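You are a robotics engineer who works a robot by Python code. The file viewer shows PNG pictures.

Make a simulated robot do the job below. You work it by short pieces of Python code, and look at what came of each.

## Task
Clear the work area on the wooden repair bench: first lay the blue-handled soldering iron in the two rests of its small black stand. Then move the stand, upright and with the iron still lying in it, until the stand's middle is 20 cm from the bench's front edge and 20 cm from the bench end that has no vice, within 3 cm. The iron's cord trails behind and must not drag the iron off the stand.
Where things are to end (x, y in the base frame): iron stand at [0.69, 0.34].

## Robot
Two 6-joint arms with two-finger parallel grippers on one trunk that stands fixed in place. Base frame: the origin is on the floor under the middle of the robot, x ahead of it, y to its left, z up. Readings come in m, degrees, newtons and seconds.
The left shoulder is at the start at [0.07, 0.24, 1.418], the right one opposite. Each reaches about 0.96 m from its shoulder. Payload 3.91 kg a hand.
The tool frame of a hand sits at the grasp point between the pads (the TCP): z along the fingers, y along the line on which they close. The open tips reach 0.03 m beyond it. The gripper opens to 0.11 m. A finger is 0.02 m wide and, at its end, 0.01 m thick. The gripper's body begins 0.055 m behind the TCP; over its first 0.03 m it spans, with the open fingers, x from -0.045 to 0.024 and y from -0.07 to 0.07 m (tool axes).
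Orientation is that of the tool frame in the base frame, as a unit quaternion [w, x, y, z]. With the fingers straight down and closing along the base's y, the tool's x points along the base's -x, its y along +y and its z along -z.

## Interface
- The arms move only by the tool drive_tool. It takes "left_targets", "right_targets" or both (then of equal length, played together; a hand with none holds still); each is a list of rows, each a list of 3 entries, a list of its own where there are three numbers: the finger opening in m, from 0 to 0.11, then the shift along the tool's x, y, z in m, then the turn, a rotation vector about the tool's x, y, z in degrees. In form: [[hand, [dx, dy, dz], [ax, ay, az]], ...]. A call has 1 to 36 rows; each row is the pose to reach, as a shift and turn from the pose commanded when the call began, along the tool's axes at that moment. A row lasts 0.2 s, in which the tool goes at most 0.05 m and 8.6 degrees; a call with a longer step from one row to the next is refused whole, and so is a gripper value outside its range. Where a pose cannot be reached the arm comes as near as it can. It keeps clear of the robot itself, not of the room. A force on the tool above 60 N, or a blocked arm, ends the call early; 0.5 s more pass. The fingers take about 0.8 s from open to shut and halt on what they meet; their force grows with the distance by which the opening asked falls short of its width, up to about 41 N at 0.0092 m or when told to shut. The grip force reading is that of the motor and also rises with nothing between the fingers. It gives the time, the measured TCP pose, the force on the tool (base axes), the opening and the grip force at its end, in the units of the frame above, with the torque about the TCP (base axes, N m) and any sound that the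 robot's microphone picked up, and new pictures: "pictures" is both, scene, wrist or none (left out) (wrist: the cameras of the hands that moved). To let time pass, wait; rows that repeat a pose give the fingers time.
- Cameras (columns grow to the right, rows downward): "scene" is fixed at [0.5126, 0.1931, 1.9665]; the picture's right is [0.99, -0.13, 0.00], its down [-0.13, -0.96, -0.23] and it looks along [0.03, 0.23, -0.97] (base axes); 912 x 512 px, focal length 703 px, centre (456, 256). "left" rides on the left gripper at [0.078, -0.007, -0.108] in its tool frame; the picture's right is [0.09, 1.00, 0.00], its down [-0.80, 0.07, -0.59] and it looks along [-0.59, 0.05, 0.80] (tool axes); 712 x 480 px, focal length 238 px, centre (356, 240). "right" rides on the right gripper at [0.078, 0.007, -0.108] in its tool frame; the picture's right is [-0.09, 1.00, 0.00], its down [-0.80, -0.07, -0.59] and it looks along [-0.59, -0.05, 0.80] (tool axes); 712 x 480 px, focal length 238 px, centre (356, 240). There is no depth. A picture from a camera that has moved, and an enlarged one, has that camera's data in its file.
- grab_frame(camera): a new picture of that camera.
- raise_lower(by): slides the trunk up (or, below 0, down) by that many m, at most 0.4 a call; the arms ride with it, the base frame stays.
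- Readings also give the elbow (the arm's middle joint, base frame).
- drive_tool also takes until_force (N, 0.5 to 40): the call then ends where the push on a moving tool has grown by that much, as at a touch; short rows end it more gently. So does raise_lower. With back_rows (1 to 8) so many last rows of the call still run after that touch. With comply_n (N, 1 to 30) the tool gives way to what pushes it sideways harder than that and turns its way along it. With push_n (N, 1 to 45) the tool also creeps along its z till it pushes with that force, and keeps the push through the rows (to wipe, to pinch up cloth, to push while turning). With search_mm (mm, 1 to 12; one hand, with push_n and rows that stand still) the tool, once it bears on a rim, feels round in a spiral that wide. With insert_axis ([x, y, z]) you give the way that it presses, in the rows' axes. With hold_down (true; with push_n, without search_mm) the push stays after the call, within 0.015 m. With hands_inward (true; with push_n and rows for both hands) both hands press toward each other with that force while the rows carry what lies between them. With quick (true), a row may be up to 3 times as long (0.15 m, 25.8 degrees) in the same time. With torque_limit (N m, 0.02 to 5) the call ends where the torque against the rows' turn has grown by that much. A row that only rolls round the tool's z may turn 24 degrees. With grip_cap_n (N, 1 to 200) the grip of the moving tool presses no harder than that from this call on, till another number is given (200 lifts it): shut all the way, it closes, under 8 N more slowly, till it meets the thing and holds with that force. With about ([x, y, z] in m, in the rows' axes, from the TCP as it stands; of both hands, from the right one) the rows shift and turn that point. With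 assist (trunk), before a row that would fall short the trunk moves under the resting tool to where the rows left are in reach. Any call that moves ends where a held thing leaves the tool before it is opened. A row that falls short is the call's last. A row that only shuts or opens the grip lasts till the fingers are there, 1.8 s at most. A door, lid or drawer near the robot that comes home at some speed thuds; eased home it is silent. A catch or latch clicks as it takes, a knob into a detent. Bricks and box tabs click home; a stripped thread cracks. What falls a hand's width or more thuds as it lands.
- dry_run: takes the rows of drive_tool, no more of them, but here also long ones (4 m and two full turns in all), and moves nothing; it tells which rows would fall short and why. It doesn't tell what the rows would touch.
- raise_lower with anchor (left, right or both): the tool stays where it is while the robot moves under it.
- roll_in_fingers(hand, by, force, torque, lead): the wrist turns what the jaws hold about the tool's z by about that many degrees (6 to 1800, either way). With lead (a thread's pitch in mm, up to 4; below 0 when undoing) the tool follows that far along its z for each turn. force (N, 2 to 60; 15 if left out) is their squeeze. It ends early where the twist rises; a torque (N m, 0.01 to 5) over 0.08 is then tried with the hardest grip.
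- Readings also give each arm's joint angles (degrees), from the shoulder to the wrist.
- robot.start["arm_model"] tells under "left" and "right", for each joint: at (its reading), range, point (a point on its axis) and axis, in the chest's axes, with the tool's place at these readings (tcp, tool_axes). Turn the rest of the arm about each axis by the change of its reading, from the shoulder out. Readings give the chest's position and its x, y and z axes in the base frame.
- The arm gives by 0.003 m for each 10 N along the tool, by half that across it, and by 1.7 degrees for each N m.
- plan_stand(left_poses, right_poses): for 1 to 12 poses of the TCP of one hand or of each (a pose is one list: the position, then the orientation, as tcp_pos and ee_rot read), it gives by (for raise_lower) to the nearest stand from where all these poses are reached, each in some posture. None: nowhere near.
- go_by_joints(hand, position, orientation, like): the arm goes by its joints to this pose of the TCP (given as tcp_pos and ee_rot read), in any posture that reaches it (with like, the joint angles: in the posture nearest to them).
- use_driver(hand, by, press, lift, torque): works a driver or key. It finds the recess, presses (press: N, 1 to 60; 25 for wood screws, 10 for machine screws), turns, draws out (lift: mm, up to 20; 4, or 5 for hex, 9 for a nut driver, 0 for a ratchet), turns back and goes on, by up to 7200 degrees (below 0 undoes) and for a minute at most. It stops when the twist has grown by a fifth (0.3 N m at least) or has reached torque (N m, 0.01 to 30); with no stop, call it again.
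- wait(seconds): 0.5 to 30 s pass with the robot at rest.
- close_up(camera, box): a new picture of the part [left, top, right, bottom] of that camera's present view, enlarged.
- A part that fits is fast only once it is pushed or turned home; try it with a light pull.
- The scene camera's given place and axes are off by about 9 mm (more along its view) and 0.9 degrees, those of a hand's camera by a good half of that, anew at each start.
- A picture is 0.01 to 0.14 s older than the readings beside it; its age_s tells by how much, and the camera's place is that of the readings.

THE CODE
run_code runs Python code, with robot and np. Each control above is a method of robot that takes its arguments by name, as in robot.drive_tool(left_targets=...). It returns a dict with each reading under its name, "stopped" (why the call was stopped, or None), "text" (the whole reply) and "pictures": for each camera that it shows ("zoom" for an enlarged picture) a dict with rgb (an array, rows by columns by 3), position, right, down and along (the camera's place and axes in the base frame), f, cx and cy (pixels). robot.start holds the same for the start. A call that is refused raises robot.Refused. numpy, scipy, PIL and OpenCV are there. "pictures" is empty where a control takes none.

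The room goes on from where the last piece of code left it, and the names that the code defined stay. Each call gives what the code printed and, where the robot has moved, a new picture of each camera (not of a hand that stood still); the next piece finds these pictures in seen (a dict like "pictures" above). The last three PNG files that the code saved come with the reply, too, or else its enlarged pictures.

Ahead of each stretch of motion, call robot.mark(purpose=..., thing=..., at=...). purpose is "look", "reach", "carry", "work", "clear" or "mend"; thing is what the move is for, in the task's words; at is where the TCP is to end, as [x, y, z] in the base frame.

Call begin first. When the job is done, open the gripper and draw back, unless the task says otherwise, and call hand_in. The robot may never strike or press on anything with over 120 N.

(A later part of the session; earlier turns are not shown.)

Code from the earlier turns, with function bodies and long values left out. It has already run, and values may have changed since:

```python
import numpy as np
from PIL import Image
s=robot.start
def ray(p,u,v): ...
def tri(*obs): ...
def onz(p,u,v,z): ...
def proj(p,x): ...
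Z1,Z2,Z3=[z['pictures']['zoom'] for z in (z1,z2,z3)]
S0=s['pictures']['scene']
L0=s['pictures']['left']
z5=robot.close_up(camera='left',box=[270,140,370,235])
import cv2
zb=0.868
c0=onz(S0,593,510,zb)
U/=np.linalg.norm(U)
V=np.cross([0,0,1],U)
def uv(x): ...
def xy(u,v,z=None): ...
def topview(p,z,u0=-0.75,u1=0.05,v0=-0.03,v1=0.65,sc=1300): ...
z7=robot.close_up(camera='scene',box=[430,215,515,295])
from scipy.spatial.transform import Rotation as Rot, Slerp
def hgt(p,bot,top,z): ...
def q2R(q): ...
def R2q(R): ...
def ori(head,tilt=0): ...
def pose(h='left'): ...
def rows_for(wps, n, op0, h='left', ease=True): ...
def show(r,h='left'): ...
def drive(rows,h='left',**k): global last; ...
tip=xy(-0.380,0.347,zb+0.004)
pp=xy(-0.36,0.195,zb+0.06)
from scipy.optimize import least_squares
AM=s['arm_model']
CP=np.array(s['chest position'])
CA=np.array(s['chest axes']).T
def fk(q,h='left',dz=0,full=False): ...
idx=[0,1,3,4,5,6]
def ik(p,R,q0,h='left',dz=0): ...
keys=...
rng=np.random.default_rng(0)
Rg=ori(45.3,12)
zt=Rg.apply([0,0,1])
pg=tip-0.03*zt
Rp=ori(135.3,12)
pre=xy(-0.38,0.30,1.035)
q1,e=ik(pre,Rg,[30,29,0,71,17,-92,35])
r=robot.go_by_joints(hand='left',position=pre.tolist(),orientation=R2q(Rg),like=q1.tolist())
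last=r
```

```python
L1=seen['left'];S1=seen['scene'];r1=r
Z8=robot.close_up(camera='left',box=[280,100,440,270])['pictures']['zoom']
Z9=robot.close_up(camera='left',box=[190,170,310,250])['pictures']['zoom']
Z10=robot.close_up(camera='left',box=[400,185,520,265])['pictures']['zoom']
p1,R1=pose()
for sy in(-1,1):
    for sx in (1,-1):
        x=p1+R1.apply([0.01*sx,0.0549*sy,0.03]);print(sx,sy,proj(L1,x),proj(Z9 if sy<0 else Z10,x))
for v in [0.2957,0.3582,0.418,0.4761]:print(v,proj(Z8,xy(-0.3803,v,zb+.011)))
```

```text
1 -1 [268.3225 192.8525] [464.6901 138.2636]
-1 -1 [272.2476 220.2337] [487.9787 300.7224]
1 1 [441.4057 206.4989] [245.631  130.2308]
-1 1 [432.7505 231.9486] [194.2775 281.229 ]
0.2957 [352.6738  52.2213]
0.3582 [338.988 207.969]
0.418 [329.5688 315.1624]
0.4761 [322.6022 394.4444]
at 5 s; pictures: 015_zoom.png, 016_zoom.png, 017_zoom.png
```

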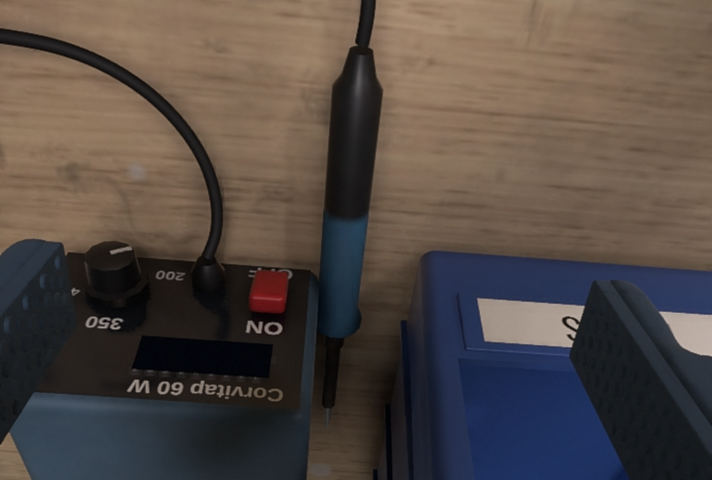

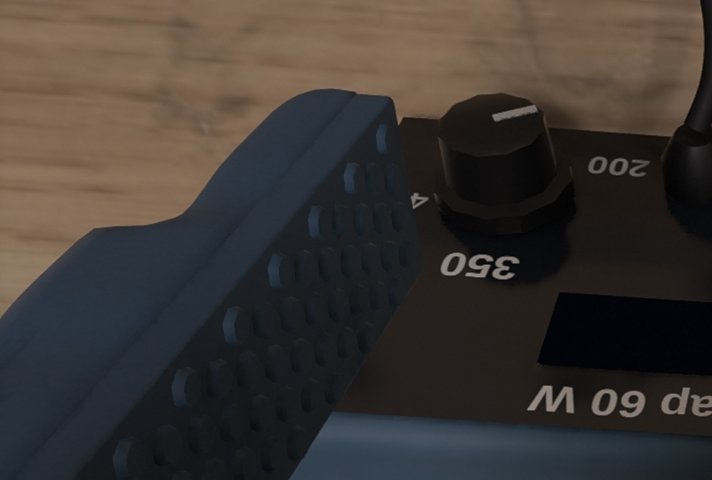

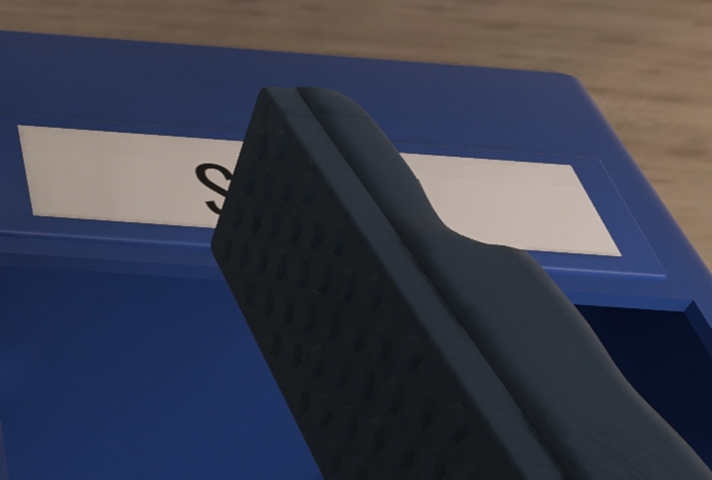

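```python
def rect(p,z,u0,u1,v0,v1,sc):
    us=u0+np.arange(int((u1-u0)*sc))/sc;vs=v1-np.arange(int((v1-v0)*sc))/sc
    UU,VV=np.meshgrid(us,vs)
    P=c0+UU[...,None]*U+VV[...,None]*V;P[...,2]=z
    d=P-p['position'];w=d@p['along']
    mx=(p['cx']+p['f']*(d@p['right'])/w).astype(np.float32);my=(p['cy']+p['f']*(d@p['down'])/w).astype(np.float32)
    mx[w<=0]=-99
    im=cv2.remap(p['rgb'],mx-.5,my-.5,cv2.INTER_CUBIC).astype(np.float32)
    b=cv2.GaussianBlur(im,(0,0),1)
    ok=(b[...,0]>80)&(b[...,0]>1.2*b[...,2])&(b[...,0]<1.45*b[...,1])&(VV>0.01)&(UU<-.01)
    g=np.log(im.mean(2)+5);g=cv2.GaussianBlur(g,(0,0),1.2)-cv2.GaussianBlur(g,(0,0),5)
    ok=cv2.erode(ok.astype(np.uint8),np.ones((15,15),np.uint8))>0
    return g,ok,mx,my
def match(a,b,z=zb,box=(-0.85,0,0,0.62),sc=1200,hw=24,sr=26,step=24,th=0.65):
    ga,oa,ax,ay=rect(a,z,*box,sc);gb,ob,bx,by=rect(b,z,*box,sc);gb=gb*ob;out=[]
    for y in range(hw+sr,ga.shape[0]-hw-sr-1,step):
        for x in range(hw+sr,ga.shape[1]-hw-sr-1,step):
            if not oa[y-hw:y+hw+1,x-hw:x+hw+1].all() or not ob[y-hw:y+hw+1,x-hw:x+hw+1].all():continue
            c=cv2.matchTemplate(gb[y-hw-sr:y+hw+sr+1,x-hw-sr:x+hw+sr+1],ga[y-hw:y+hw+1,x-hw:x+hw+1],cv2.TM_CCOEFF_NORMED)
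            j,i=np.unravel_index(c.argmax(),c.shape)
            if c[j,i]<th or min(i,j)==0 or max(i,j)==2*sr:continue
            dx=.5*(c[j,i-1]-c[j,i+1])/(c[j,i-1]-2*c[j,i]+c[j,i+1]);dy=.5*(c[j-1,i]-c[j+1,i])/(c[j-1,i]-2*c[j,i]+c[j+1,i])
            X=(float(x+i-sr+dx),float(y+j-sr+dy))
            out.append([ax[y,x],ay[y,x],cv2.getRectSubPix(bx,(1,1),X)[0,0],cv2.getRectSubPix(by,(1,1),X)[0,0]])
    return np.array(out,float).reshape(-1,4)
# tool pose from camera data
Mc=np.c_[L1['right'],L1['down'],L1['along']]
def camR(p): return Rot.from_matrix(np.c_[p['right'],p['down'],p['along']])
def corr(p,x=None):
    x=X if x is None else x
    e=x[0:6] if p['position'][2]>1.8 else x[6:12]
    R=camR(p);M=(R*Rot.from_rotvec(e[3:])).as_matrix();q=dict(p)
    q['position']=p['position']+R.apply(e[:3]);q['right'],q['down'],q['along']=M.T
    return q
def onzs(p,px,z):
    d=p['along']+np.outer((px[:,0]-p['cx'])/p['f'],p['right'])+np.outer((px[:,1]-p['cy'])/p['f'],p['down'])
    return p['position']+d*((z-p['position'][2])/d[:,2])[:,None]
SZ=[robot.close_up(camera='scene',box=b)['pictures']['zoom'] for b in([470,170,774,341],[330,270,634,441],[160,0,464,171])]
pairs=[(S0,L0),(S0,L1),(L0,L1),(Z3,L1),(Z1,L1),(Z2,Z3),(Z1,Z3),(SZ[0],L1),(SZ[1],L0),(SZ[2],L0),(SZ[2],L1)]
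MM=[(a,b,match(a,b)) for a,b in pairs];print([len(m[2]) for m in MM])
def resid(x,pr=True):
    o=[]
    for a,b,m in MM:
        if len(m):o.append((onzs(corr(a,x),m[:,:2],x[12])-onzs(corr(b,x),m[:,2:],x[12]))[:,:2].ravel()/0.001)
    if not pr:return o
    o.append(x[:12]/np.array([.006,.006,.009,.01,.01,.01,.0035,.0035,.005,.006,.006,.006]))
    return np.concatenate(o)
X=np.r_[np.zeros(12),zb]
sol=least_squares(resid,X,loss='soft_l1',x_scale=0.005);X=sol.x
print(X,np.sqrt(np.diag(np.linalg.inv(sol.jac.T@sol.jac))));print([np.median(np.abs(o)).round(2) for o in resid(X,False)])
for sy in(-1,1):
    for sx in (1,-1):
        x=p1+R1.apply([0.01*sx,0.0549*sy,0.03]);print(sx,sy,proj(corr(L1),x))
Image.fromarray(topview(corr(L1),X[12])).save('top.png')
```

```text
[137, 82, 127, 45, 6, 1, 6, 39, 29, 104, 40]
[-0.0047 -0.0023  0.0026  0.0031  0.0023  0.0041  0.0006  0.0051  0.0041
  0.0061 -0.0084  0.0083  0.8845] [0.0019 0.0016 0.0057 0.0016 0.0015 0.0038 0.0016 0.0037 0.0042 0.0009
 0.0026 0.0027 0.0055]
[np.float64(0.11), np.float64(0.15), np.float64(0.14), np.float64(0.09), np.float64(0.13), np.float64(0.17), np.float64(0.1), np.float64(0.2), np.float64(0.15), np.float64(0.11), np.float64(0.16)]
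1 -1 [266.7478 185.5342]
-1 -1 [271.1932 214.1976]
1 1 [444.6182 198.1196]
-1 1 [435.8769 225.0077]
at 5 s; pictures: top.png
```

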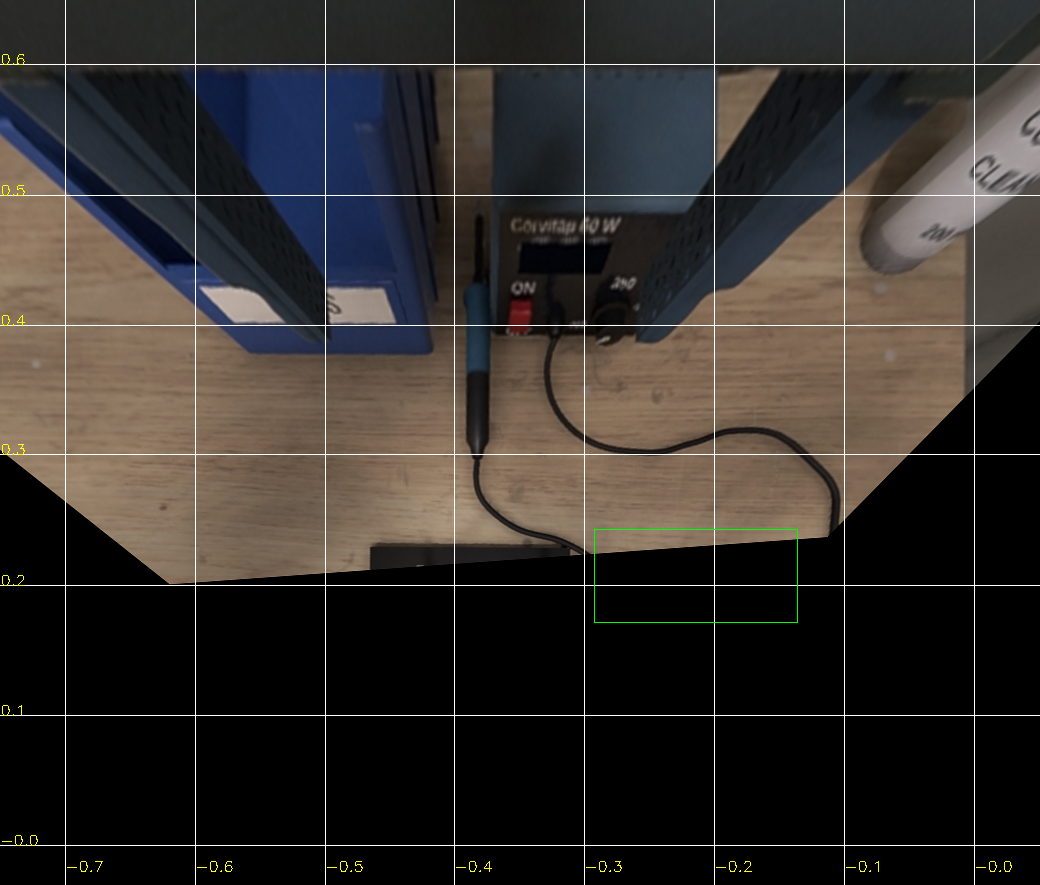

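```python
def projs(p,P):
    d=P-p['position'];w=d@p['along']
    return np.c_[p['cx']+p['f']*(d@p['right'])/w,p['cy']+p['f']*(d@p['down'])/w]
FO=[(Z9,p1,R1,1,-1,.0549,(392,97)),(Z9,p1,R1,-1,-1,.0549,(421,272)),(Z10,p1,R1,1,1,.0549,(263,88)),(Z10,p1,R1,-1,1,.0549,(211,245))]
def key(p): return tuple(np.round(p['position'],3))
def fit(extra=None):
    global X
    ks=[]
    for a,b,m in MM:
        for p in (a,b):
            if p['position'][2]<1.8 and not any(np.linalg.norm(p['position']-k)<.002 for k in ks):ks.append(p['position'])
    def cc(p,x):
        if p['position'][2]>1.8:return corr(p,x)
        i=int(np.argmin([np.linalg.norm(p['position']-k) for k in ks]));y=x.copy();y[6:12]+=x[16+6*i:22+6*i];return corr(p,y)
    def res(x,pr=True):
        o=[]
        for a,b,m in MM:
            if len(m):
                rr=(projs(cc(b,x),onzs(cc(a,x),m[:,:2],x[12]))-m[:,2:]).ravel()*238/b['f']/0.4
                o.append(rr/(1+rr**2)**.35)
        f=np.concatenate([(proj(corr(p,x),pp_+R.apply([x[13]*sx,(hy+x[14])*sy,x[15]]))-px)*238/p['f']/0.7 for p,pp_,R,sx,sy,hy,px in FO])
        if not pr:return o,f
        o.append(f)
        o.append(x[:12]/np.array([.006,.006,.009,.01,.01,.01,.003,.003,.004,.006,.006,.006]))
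        o.append((x[13:16]-[.01,0,.028])/[.0005,.001,.004])
        o.append(x[16:]/np.tile([.0004]*3+[.001]*3,len(ks)))
        if extra:o.append(extra(x))
        return np.concatenate(o)
    sol=least_squares(res,np.r_[X[:13],.01,0,.028,np.zeros(6*len(ks))],x_scale=.003);X=sol.x
    print(X[:16],'\n',np.sqrt(np.diag(np.linalg.inv(sol.jac.T@sol.jac)))[:16],'\n',X[16:]);o,f=res(X,False);print([float(np.median(np.abs(a)).round(2)) for a in o],f.round(1))
fit()
for n,a,b,c in [('rear',(220,412),(368,284),(362,49)),('red',(428,259),(415,393),(268,292))]:
    x,e=tri((corr(Z1),*a),(corr(Z3),*b),(corr(Z8),*c));print(n,x,uv(x),e)
for n,c in [('rear',(362,49)),('cyl',(357,92)),('cylL',(332,92)),('cylR',(383,94)),('border',(347,210)),('flare0',(340,308)),('flare',(339,321)),('front',(338,330)),('nut',(333,347)),('barrel',(329,406)),('tip',(327,424))]:
    x=onz(corr(Z8),*c,X[12]+.01);print(n,x,uv(x))
print('bin',uv(onz(corr(Z8),424,253,X[12])),'station',uv(onz(corr(Z8),318,271,X[12]+.003)))
```

```text
[-0.0022 -0.0034  0.0144  0.0052  0.0001  0.0011  0.0032  0.0039  0.0095
  0.0063 -0.0053  0.0066  0.8819  0.0098  0.001   0.0295] 
 [0.0017 0.0014 0.0026 0.0012 0.0012 0.0026 0.0004 0.0015 0.0018 0.0009
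 0.0019 0.002  0.0025 0.0002 0.0006 0.0026] 
 [-0.     -0.0005  0.     -0.0002 -0.0001 -0.0007 -0.0003  0.0004 -0.
  0.0005 -0.0004  0.0005]
[0.16, 0.31, 0.2, 0.16, 0.41, 0.08, 0.07, 0.43, 0.17, 0.17, 0.32] [ 0.2 -0.2  0.6 -0.7  0.2  0.2 -0.   1.1]
rear [0.6312 0.5247 0.8915] [-0.3861  0.2969] [0.0002, 0.0007, 0.0008]
red [0.7139 0.5667 0.9101] [-0.3568  0.3849] [0.0006, 0.0002, 0.0005]
rear [0.6305 0.524  0.8919] [-0.3862  0.2959]
cyl [0.6405 0.5337 0.8919] [-0.3858  0.3098]
cylL [0.647  0.5282 0.8919] [-0.3773  0.3105]
cylR [0.6342 0.5398 0.8919] [-0.3946  0.3097]
border [0.6727 0.5664 0.8919] [-0.3859  0.3557]
flare0 [0.7073 0.6025 0.8919] [-0.3867  0.4057]
flare [0.7127 0.608  0.8919] [-0.3867  0.4134]
front [0.7167 0.6119 0.8919] [-0.3866  0.419 ]
nut [0.7256 0.6186 0.8919] [-0.385  0.43 ]
barrel [0.7551 0.6492 0.8919] [-0.3856  0.4725]
tip [0.7656 0.6596 0.8919] [-0.3853  0.4873]
bin [-0.4208  0.3803] station [-0.3759  0.3916]
at 5 s; pictures: none, as the robot has not moved
```

```python
zb=0.881
Rg=ori(45.5,12);zt=Rg.apply([0,0,1])
tip=xy(-0.386,0.346,zb+0.004);pg=tip-0.03*zt
robot.mark(purpose='reach',thing='blue-handled soldering iron',at=pg.tolist())
rows=rows_for([(pg-0.045*zt-0.006*V,Rg,0.044)],7,0.11)
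for i,rw in enumerate(rows):rw[0]=max(0.044,0.11-0.017*(i+1))
r=drive(rows)
```

```text
stopped None t 6.6 pos [0.6495, 0.5447, 0.959] uv [-0.3872  0.324 ] F [1.1, 0.5, 0.1] M [-0.03, 0.01, -0.03] open 0.0439 grip 0.1 J [30.2, 28.4, 0.0, 65.1, 17.8, -87.9, 33.7]
at 7 s; pictures: scene, left
```

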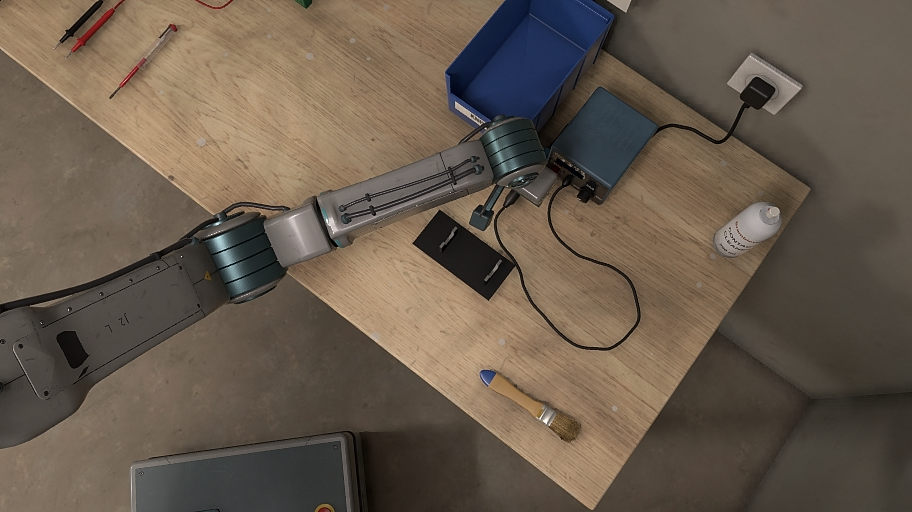

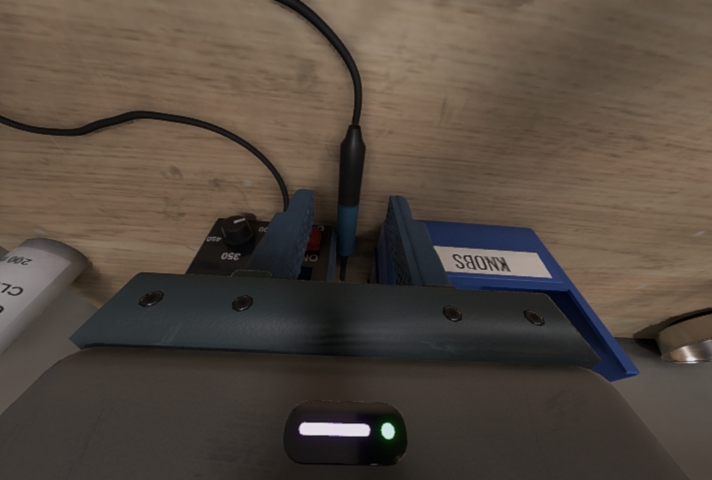

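```python
L2=seen['left'];p2,R2=pose()
Z11=robot.close_up(camera='left',box=[280,170,430,270])['pictures']['zoom']
Z12=robot.close_up(camera='left',box=[230,100,470,260])['pictures']['zoom']
for a,b in [(L1,L2),(L0,L2),(S0,L2),(SZ[0],L2)]:
    m=match(corr(a),corr(b),z=X[12],sr=10);MM.append((a,b,m));print(len(m))
fit()
for sy in(-1,1):
    for sx in (1,-1):
        x=p2+R2.apply([X[13]*sx,(0.022+X[14])*sy,X[15]]);print(sx,sy,proj(corr(Z11),x))
for v in [0.2959,0.3557,0.419]:print(v,proj(corr(Z12),xy(-0.386,v,X[12]+.01)))
```

```text
76
62
69
28
[-0.0024 -0.0038  0.0108  0.0048  0.0006  0.0008  0.0033  0.0041  0.0087
  0.0063 -0.006   0.0071  0.8816  0.0098  0.0012  0.0294] 
 [0.0016 0.0013 0.0023 0.0011 0.0011 0.0025 0.0004 0.0014 0.0017 0.0007
 0.0019 0.0019 0.0023 0.0002 0.0006 0.0025] 
 [-0.     -0.0003 -0.0001 -0.0006  0.0006 -0.0013 -0.0008  0.0008  0.0007
  0.0001  0.0002 -0.0003  0.0006 -0.0005 -0.0006  0.0008 -0.0012  0.0015]
[0.15, 0.31, 0.21, 0.17, 0.42, 0.09, 0.08, 0.43, 0.18, 0.17, 0.33, 0.1, 0.15, 0.11, 0.08] [ 0.1 -0.1  0.6 -0.7  0.1  0.1 -0.1  1. ]
1 -1 [166.4849  88.671 ]
-1 -1 [169.6121 224.8959]
1 1 [536.9699 116.2661]
-1 1 [512.2456 248.4958]
0.2959 [375.6954  70.5113]
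0.3557 [356.8129 297.439 ]
0.419 [344.4595 445.9005]
at 7 s; pictures: 023_zoom.png, 024_zoom.png
```

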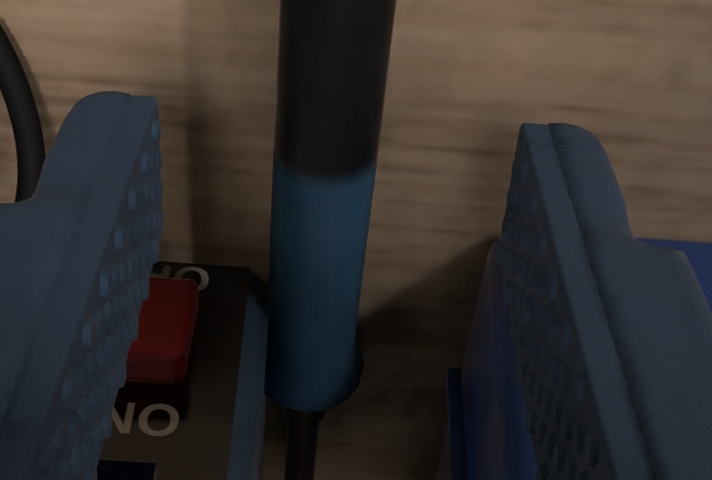

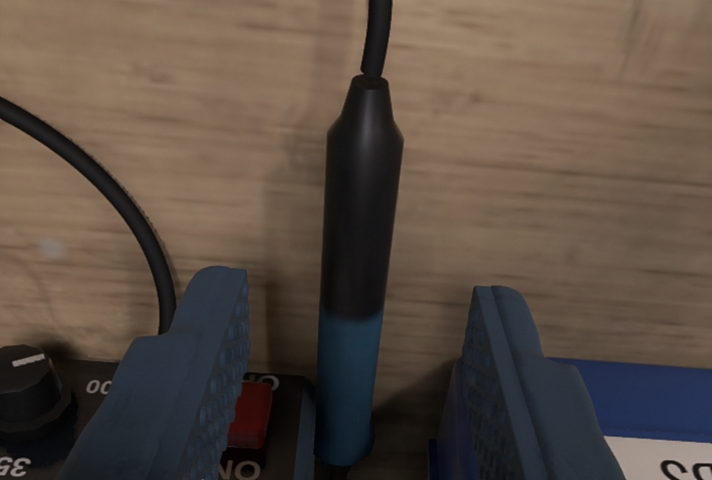

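```python
zb=0.8815
tip=xy(-0.3865,0.346,zb+0.0035);pg=tip-0.0294*zt
robot.mark(purpose='reach',thing='blue-handled soldering iron',at=pg.tolist())
r=drive(rows_for([(pg,Rg,0.044)],5,0.044),until_force=5)
if not r['stopped']:
    r=drive([[0,[0,0,0],[0,0,0]]],grip_cap_n=35)
else: print(r['text'])
```

```text
stopped None t 9.0 pos [0.6633, 0.5561, 0.9118] uv [-0.3854  0.3418] F [-0.5, 0.0, -0.2] M [-0.02, 0.0, 0.02] open 0.0439 grip 0.0 J [32.8, 26.5, 0.0, 54.1, 15.6, -79.1, 31.1]
stopped None t 10.8 pos [0.6641, 0.5541, 0.9128] uv [-0.3834  0.3409] F [0.2, -0.5, 0.4] M [-0.05, 0.0, 0.02] open 0.0163 grip 30.1 J [32.8, 26.6, 0.0, 53.9, 16.1, -78.9, 30.9]
at 11 s; pictures: scene, left
```

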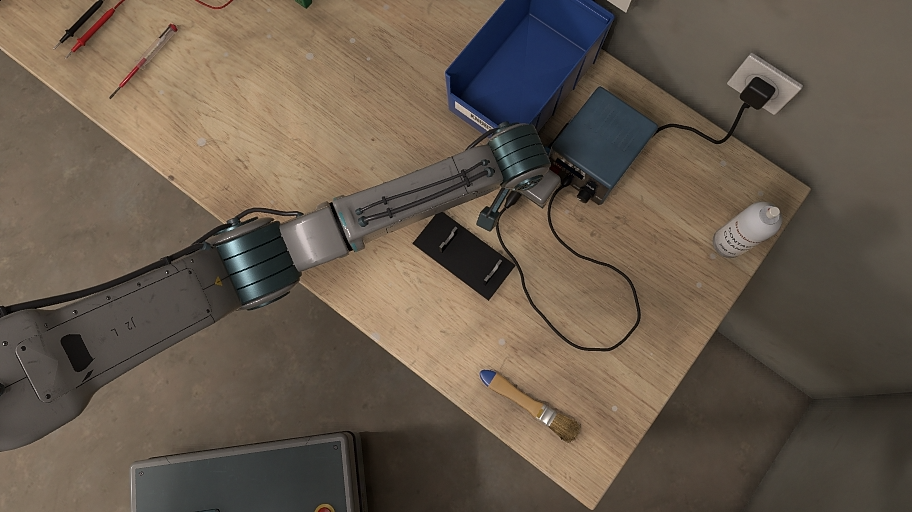

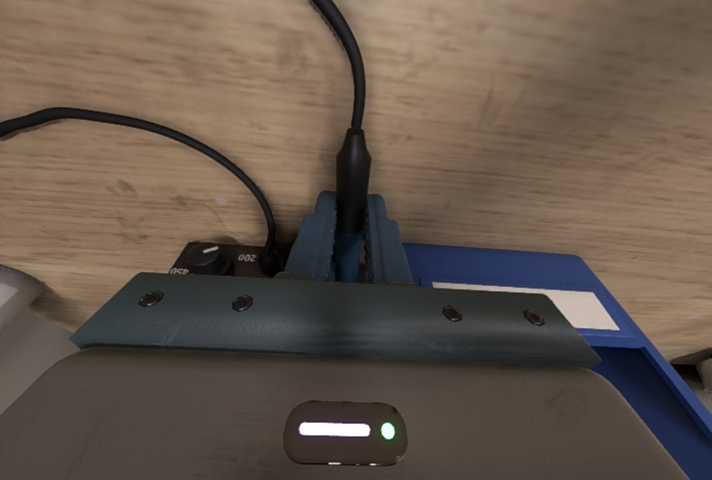

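```python
L3=seen['left'];p3,R3=pose()
Z5=z5['pictures']['zoom'];Z7=z7['pictures']['zoom']
pts={}
for n,a,b in [('r1far',(341,95),(874,574)),('r1near',(263,192),(741,438)),('r2far',(626,306),(526,858)),('r2near',(549,405),(391,744)),('f1',(306,153),(820,478)),('f2',(590,364),(476,769)),('B',(72,181),(879,88))]:
    x,e=tri((corr(Z7),*a),(corr(Z5),b[0]/2,b[1]/2));pts[n]=x;print(n,x,uv(x),e)
cmd=[np.array([0.6637,0.5551,0.9123]),Rg]
print((Rg.inv()*R3).as_rotvec(degrees=True))
def meas(h='left'): return np.array(last[h+'_tcp_pos']),q2R(last[h+'_ee_rot'])
def pose(h='left'): return cmd[0].copy(),cmd[1]
def drive(rows,h='left',**k):
    global last
    r=robot.drive_tool(**{h+'_targets':rows},**k);last=r;show(r,h)
    pm,Rm=meas()
    if r['stopped']: cmd[:]=[pm,Rm];print(r['text'][:400])
    else:
        p=cmd[0]+cmd[1].apply(rows[-1][1]);R=cmd[1]*Rot.from_rotvec(rows[-1][2],degrees=True)
        print('err',pm-p,(R.inv()*Rm).as_rotvec(degrees=True))
        cmd[:]=[p+.3*(pm-p),R*Rot.from_rotvec(.3*(R.inv()*Rm).as_rotvec())]
    return r
Gt=Rg.inv().apply(xy(-0.3845,0.346,zb+0.0098)-cmd[0]);print('G in tool',Gt);Gt[1]=0
def W(u,v,h,head,op=0,tilt=12):
    R=ori(head,tilt);return (xy(u,v,zb+h)-R.apply(Gt),R,op)
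wps=[W(-.389,.326,.07,45.5),W(-.384,.28,.125,49),W(-.366,.235,.122,68),W(-.356,.208,.10,104),W(-.358,.198,.072,135.3)]
rows=rows_for(wps,24,0)
print(robot.dry_run(left_targets=rows)['text'])
Z13=robot.close_up(camera='left',box=[230,110,470,290])['pictures']['zoom']
```

```text
r1far [0.5474 0.4889 0.9216] [-0.4206  0.2125] [0.0001, 0.0001]
r1near [0.5258 0.4675 0.9214] [-0.4209  0.1821] [0.0001, 0.0001]
r2far [0.6074 0.429  0.9209] [-0.3358  0.2121] [0.0001, 0.0001]
r2near [0.5858 0.4075 0.9214] [-0.336   0.1816] [0.0001, 0.0001]
f1 [0.5374 0.479  0.9084] [-0.4208  0.1985] [0.0002, 0.0002]
f2 [0.5978 0.4186 0.9082] [-0.3353  0.1979] [0.0003, 0.0003]
B [0.4802 0.4855 0.8866] [-0.466   0.1628] [0.0, 0.0]
[ 0.1539 -0.2547 -0.0661]
G in tool [-0.0002  0.0001  0.0215]
every row is in reach
at 11 s; pictures: scene, 029_zoom.png
```

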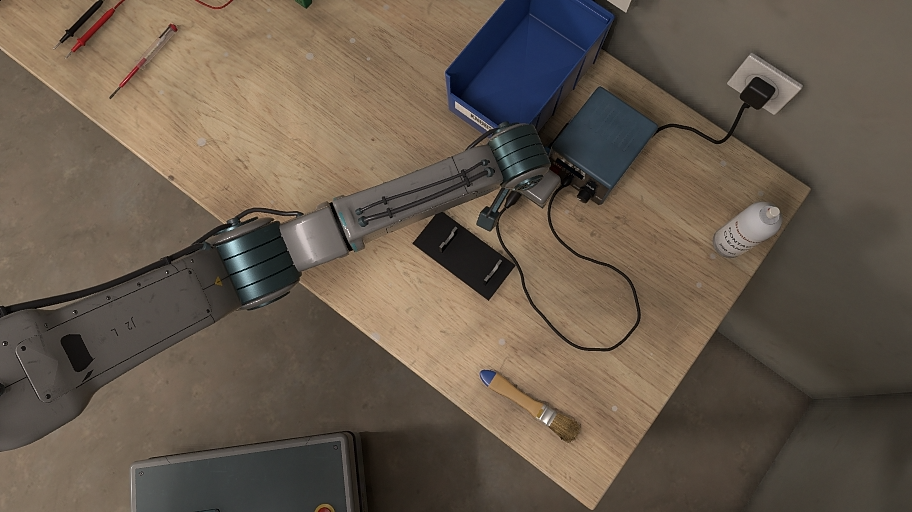

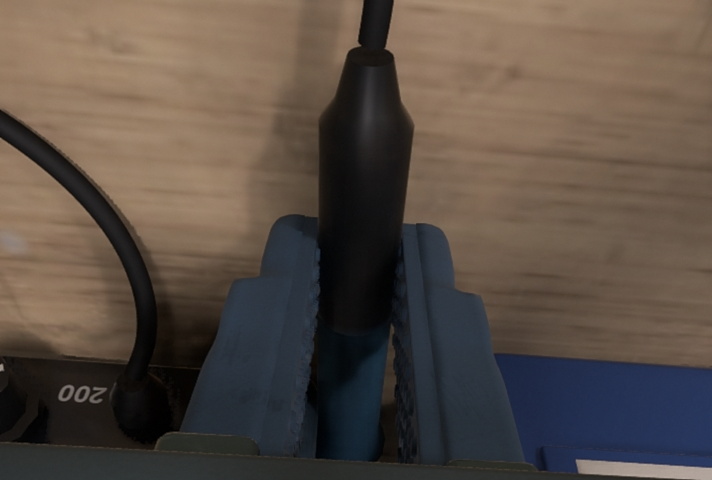

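```python
seat=W(-.358,.197,.036,135.1)
robot.mark(purpose='carry',thing='blue-handled soldering iron',at=seat[0].tolist())
wps[-1]=W(-.358,.197,.070,135.1)
r=drive(rows_for(wps,26,0))
```

```text
stopped None t 16.6 pos [0.5837, 0.4312, 0.9715] uv [-0.3542  0.197 ] F [0.3, 0.3, -0.3] M [-0.03, 0.01, -0.02] open 0.0162 grip 30.0 J [25.8, 19.2, 0.0, 79.8, 8.0, -113.3, 128.3]
err [-0.0006  0.0006 -0.001 ] [ 0.2657  0.0798 -0.2554]
at 17 s; pictures: scene, left
```

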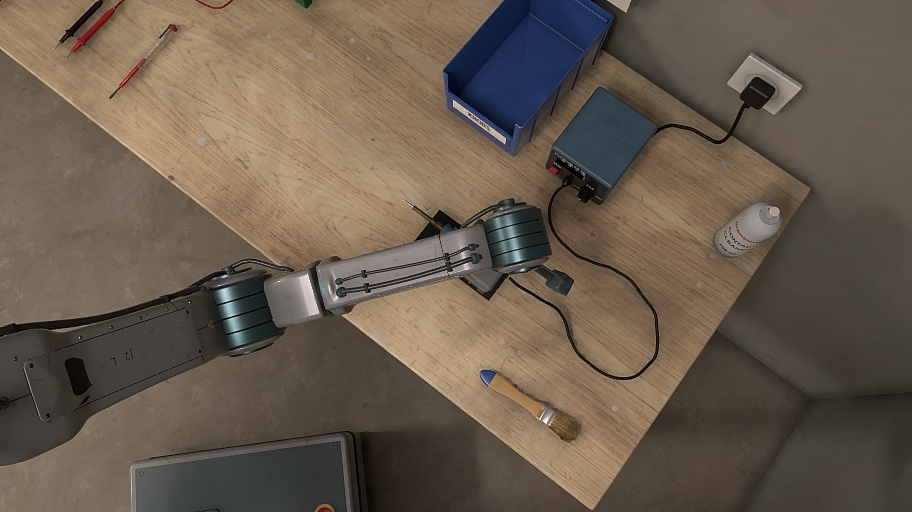

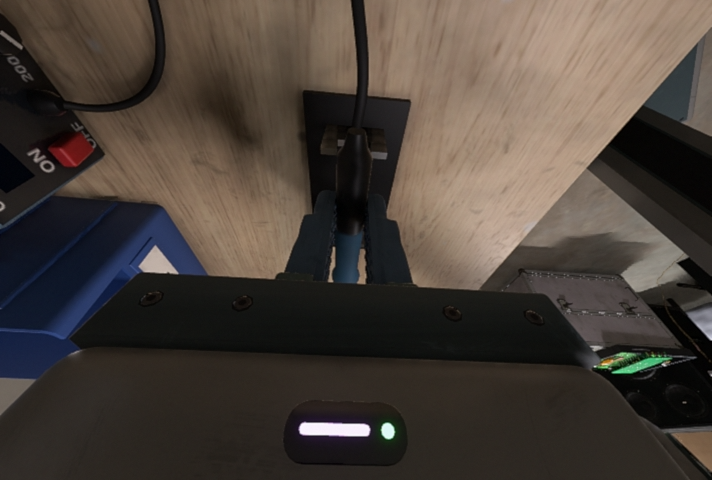

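```python
L4=seen['left'];S4=seen['scene'];p4,R4=meas()
Z14=robot.close_up(camera='left',box=[270,80,440,200])['pictures']['zoom']
Z15=robot.close_up(camera='scene',box=[385,185,535,305])['pictures']['zoom']
Z16=robot.close_up(camera='scene',box=[480,110,640,230])['pictures']['zoom']
def gam(p,g=.55): return np.ascontiguousarray((255*(p['rgb']/255.)**g).astype(np.uint8))
def dots(p,P,name,im=None):
    im=gam(p)
    for x,c in P:
        a=proj(corr(p),x);cv2.circle(im,(int(a[0]),int(a[1])),2,c,-1)
    Image.fromarray(im).save(name)
At=Rg.inv().apply(V)
ir=[(p4+R4.apply(Gt+At*(v-.346)),(255,0,0)) for v in (.2959,.3098,.3557,.419,.43,.4725,.4873)]
P=ir+[(x,(0,255,0)) for x in pts.values()]
dots(Z14,P,'a.png');dots(Z15,P,'b.png')
Image.fromarray((Z16['rgb']//2+Z1['rgb']//2)).save('c.png')
print([ (uv(x).round(4),round(x[2]-zb,4)) for x,c in ir])
```

```text
[(array([-0.3087,  0.1969]), np.float64(0.0691)), (array([-0.3226,  0.197 ]), np.float64(0.069)), (array([-0.3685,  0.1971]), np.float64(0.069)), (array([-0.4318,  0.1974]), np.float64(0.0689)), (array([-0.4428,  0.1974]), np.float64(0.0689)), (array([-0.4853,  0.1976]), np.float64(0.0688)), (array([-0.5001,  0.1976]), np.float64(0.0688))]
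at 17 s; pictures: a.png, b.png, c.png
```

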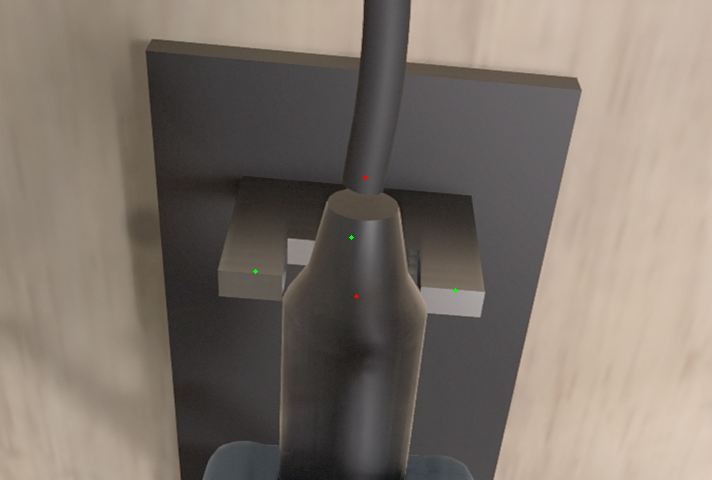

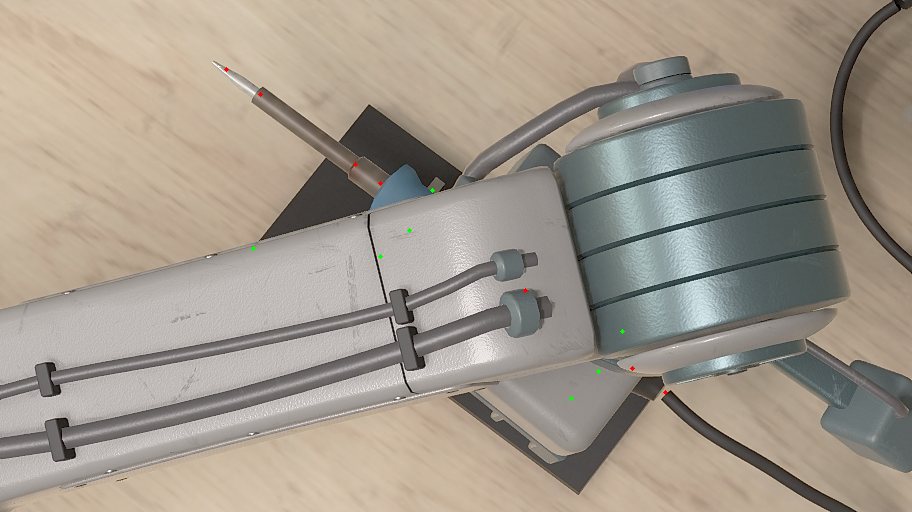

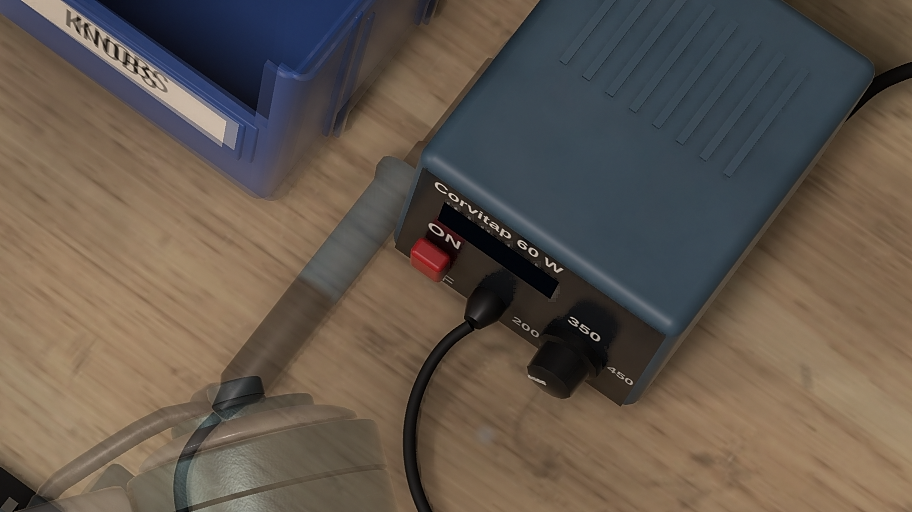

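```python
C=corr(Z14)
for z in (0.9213,0.924):
    a=[onz(C,*q,z) for q in[(219,281),(283,286),(421,299),(483,304)]];print(z,[uv(x) for x in a])
print('plate',[uv(onz(C,*q,0.8866)) for q in[(147,51),(581,91),(179,478),(499,478)]])
print('plate scene',[uv(onz(corr(Z2),*q,0.8866)) for q in[(321,65),(200,215),(540,468),(657,313)]])
print('prongs scene',[uv(onz(corr(Z7),*q,0.9213)) for q in[(535,421),(561,388),(614,322),(640,288)]])
zi=zb+.069
print('iron hand',[uv(onz(C,*q,zi)) for q in[(363,203),(282,318),(427,322),(280,440),(412,445)]])
Z17=robot.close_up(camera='scene',box=[395,190,475,250])['pictures']['zoom']
print('iron scene',[uv(onz(corr(Z15),*q,zi)) for q in[(213,62),(257,95),(353,167),(384,189),(664,391)]])
```

```text
0.9213 [array([-0.3375,  0.2175]), array([-0.3375,  0.2078]), array([-0.3379,  0.1867]), array([-0.3379,  0.1771])]
0.924 [array([-0.3361,  0.2172]), array([-0.3361,  0.2076]), array([-0.3364,  0.1869]), array([-0.3365,  0.1775])]
plate [array([-0.3177,  0.2324]), array([-0.3181,  0.1621]), array([-0.4039,  0.2333]), array([-0.3976,  0.1612])]
plate scene [array([-0.4656,  0.2325]), array([-0.466 ,  0.1628]), array([-0.3164,  0.1625]), array([-0.3165,  0.2316])]
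prongs scene [array([-0.3363,  0.1767]), array([-0.3362,  0.1867]), array([-0.3357,  0.207 ]), array([-0.3357,  0.2174])]
iron hand [array([-0.3115,  0.197 ]), array([-0.3262,  0.2059]), array([-0.3253,  0.1881]), array([-0.3444,  0.2059]), array([-0.3437,  0.1879])]
iron scene [array([-0.5057,  0.1968]), array([-0.4859,  0.1966]), array([-0.4431,  0.1961]), array([-0.4296,  0.1963]), array([-0.3095,  0.1972])]
at 17 s; pictures: 036_zoom.png
```

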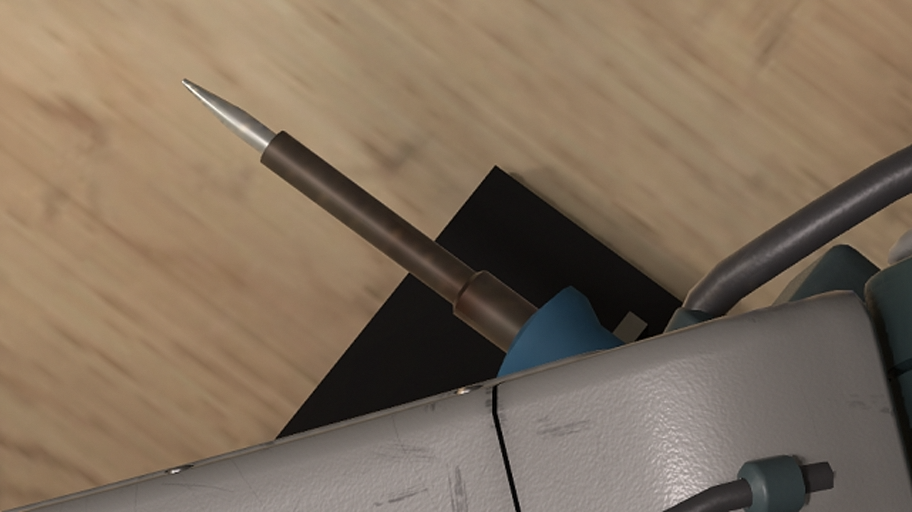

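```python
pc,Rc=pose()
a=pc-0.005*U+0.0005*V
robot.mark(purpose='carry',thing='blue-handled soldering iron',at=(a+[0,0,-.0335]).tolist())
r=drive(rows_for([(a+[0,0,-.016],Rc,0),(a+[0,0,-.0335],Rc,0)],9,0),until_force=3)
Z18=robot.close_up(camera='left',box=[270,100,440,220])['pictures']['zoom']
Z19=robot.close_up(camera='scene',box=[395,190,475,250])['pictures']['zoom']
Image.fromarray(gam(Z18)).save('a.png');Image.fromarray(gam(Z19)).save('b.png')
```

```text
stopped stopped in row 9 (left hand): the force on the tool changed by as much as was asked; the commanded pose now lies on the row's line, as far along as the tool got t 19.4 pos [0.58, 0.4341, 0.9404] uv [-0.3589  0.1964] F [-0.3, 0.0, -0.9] M [-0.01, 0.0, -0.02] open 0.0162 grip 30.9 J [24.4, 18.7, 0.0, 76.9, 7.3, -109.3, 128.1]
time_s: 19.4
left_tcp_pos: [0.58, 0.4341, 0.9404]
left_ee_rot: [-0.044, 0.919, -0.379, -0.097]
left_ft_force: [-0.3, 0.0, -0.9]
left_moment: [-0.01, 0.0, -0.02]
left_opening: 0.0162
left_gripper_force: 30.9
left_joint angles: [24.4, 18.7, 0.0, 76.9, 7.3, -109.3, 128.1]
left_elbow: [0.2467, 0.3753, 1.0731]
right_tcp_pos: [0.7241, -0.2398, 1.101]
right_ee_rot: [-0.001, 0.0, 1.0, 0.0]
right_ft_force:
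at 19 s; pictures: scene, left, a.png, b.png
```

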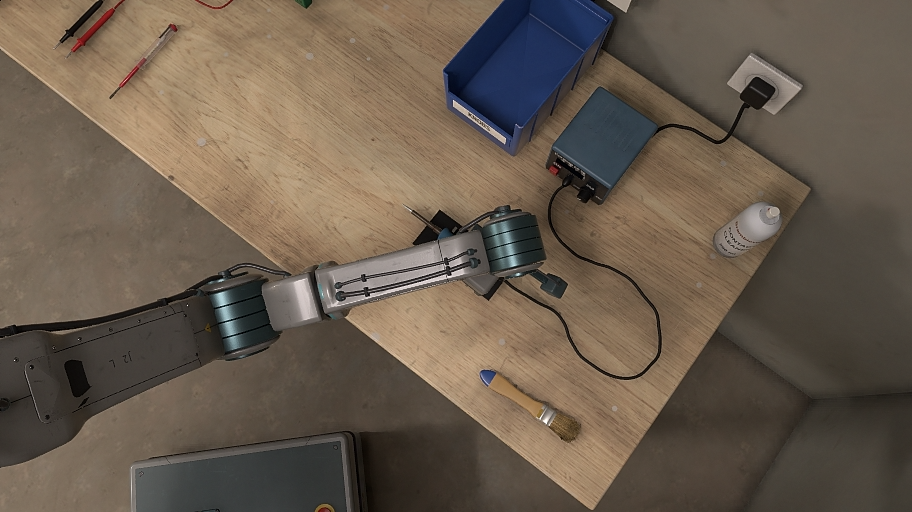

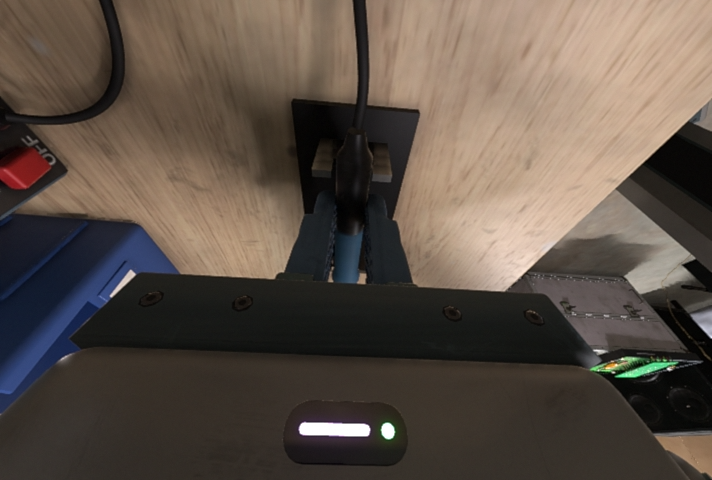

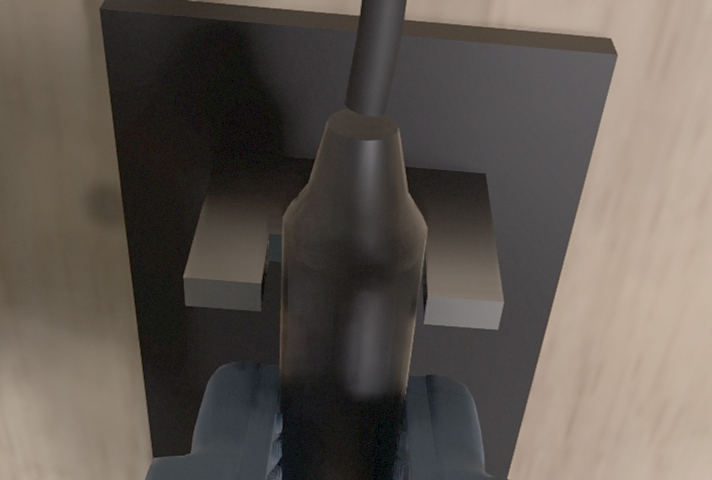

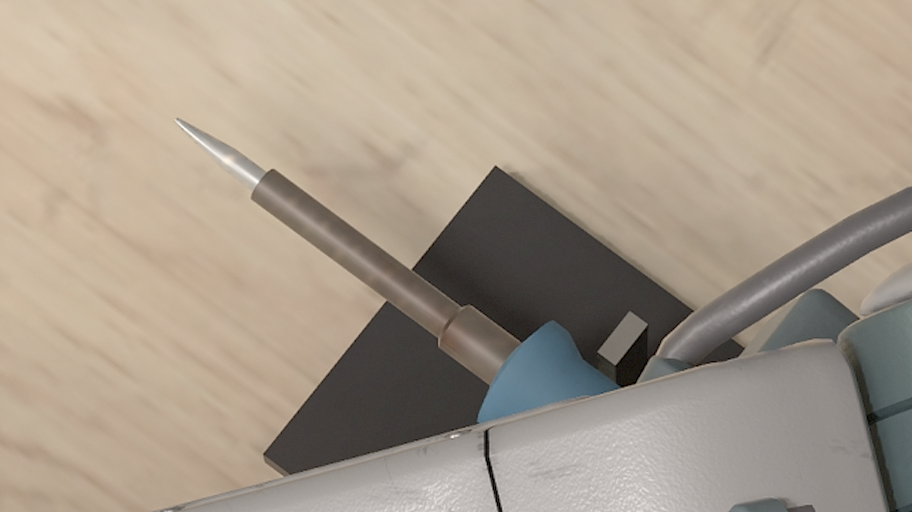

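```python
print(r['text'][400:])
C=corr(Z18);p5,R5=meas()
for z in (0.919,0.9213,0.924):
    a=[onz(C,*q,z) for q in[(184,291),(262,295),(425,309),(502,314)]];print(z,[uv(x) for x in a],np.linalg.norm(a[0]-a[3]))
    a=[onz(C,*q,z) for q in[(283,235),(428,240)]];print('iron',[uv(x) for x in a],np.linalg.norm(a[0]-a[1]))
print('plate',[uv(onz(C,*q,0.8866)) for q in[(101,10),(617,54)]])
for z in (0.9083,.911):print('floor',uv(onz(C,273,247,z)))
for z in (0.917,0.9194,.922):print('iron scene',z,[uv(onz(corr(Z19),*q,z)) for q in[(177,120),(262,183),(455,327),(503,365)]])
```

```text
[0.2, -0.1, 0.9]
right_moment: [0.02, 0.02, 0.01]
right_opening: 0.1098
right_gripper_force: 0.1
right_joint angles: [47.8, 0.0, 0.0, 67.9, -0.1, -115.5, 0.0]
right_elbow: [0.3881, -0.241, 1.1573]
left joints allow a turn about the tool's z of: [300.0, -40.0]
trunk travel left (down, up): [-0.914, 0.026]
chest position: [0.0054, 0.0015, 1.4176]
chest axes: [[1.0, 0.0, -0.0037], [0.0, 1.0, -0.0007], [0.0037, 0.0007, 1.0]]
stopped in row 9 (left hand): the force on the tool changed by as much as was asked; the commanded pose now lies on the row's line, as far along as the tool got
0.919 [array([-0.3385,  0.218 ]), array([-0.3382,  0.2079]), array([-0.3385,  0.1866]), array([-0.3384,  0.1765])] 0.04148346427290266
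iron [array([-0.3295,  0.2053]), array([-0.3287,  0.1875])] 0.017832369796901212
0.9213 [array([-0.337 ,  0.2176]), array([-0.3367,  0.2077]), array([-0.337 ,  0.1869]), array([-0.3369,  0.177 ])] 0.040595031242723
iron [array([-0.3282,  0.2051]), array([-0.3274,  0.1877])] 0.017450461809908453
0.924 [array([-0.3352,  0.2171]), array([-0.3349,  0.2074]), array([-0.3352,  0.1872]), array([-0.3351,  0.1775])] 0.03955208812033809
iron [array([-0.3266,  0.2049]), array([-0.3259,  0.188 ])] 0.017002135042569314
plate [array([-0.3171,  0.2324]), array([-0.3171,  0.162 ])]
floor [-0.3375  0.2074]
floor [-0.336   0.2072]
iron scene 0.917 [array([-0.5109,  0.1975]), array([-0.4912,  0.1975]), array([-0.4469,  0.1971]), array([-0.4357,  0.1967])]
iron scene 0.9194 [array([-0.5102,  0.197 ]), array([-0.4906,  0.197 ]), array([-0.4464,  0.1966]), array([-0.4352,  0.1962])]
iron scene 0.922 [array([-0.5096,  0.1965]), array([-0.49  ,  0.1964]), array([-0.4459,  0.1961]), array([-0.4347,  0.1956])]
at 19 s; pictures: none, as the robot has not moved
```

```python
robot.mark(purpose='clear',thing='blue-handled soldering iron',at=cmd[0].tolist())
r=drive([[o,[0,0,0],[0,0,0]] for o in (0.02,0.03,0.062)])
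Z20=robot.close_up(camera='left',box=[260,100,460,290])['pictures']['zoom']
Z21=robot.close_up(camera='scene',box=[395,190,475,250])['pictures']['zoom']
S5=robot.grab_frame(camera='scene')['pictures']['scene']
Image.fromarray(gam(Z20)).save('a.png');Image.fromarray(gam(Z21)).save('b.png')
Image.fromarray(topview(corr(S5),zb)).save('top.png')
print([uv(onz(corr(S5),*q,zb)) for q in[(593,510),(810,188),(0,50)]])
```

```text
stopped None t 20.4 pos [0.5799, 0.4339, 0.9405] uv [-0.3588  0.1962] F [-0.5, 0.4, 0.0] M [0.0, -0.03, 0.03] open 0.0625 grip 0.1 J [24.5, 18.7, 0.0, 76.8, 7.4, -109.3, 128.0]
err [-0.0001 -0.0002  0.0001] [-0.2889  0.1294  0.2876]
[array([-0.0135,  0.0071]), array([-0.0134,  0.623 ]), array([-1.2314,  0.0084])]
at 20 s; pictures: scene, left, a.png, b.png, top.png
```

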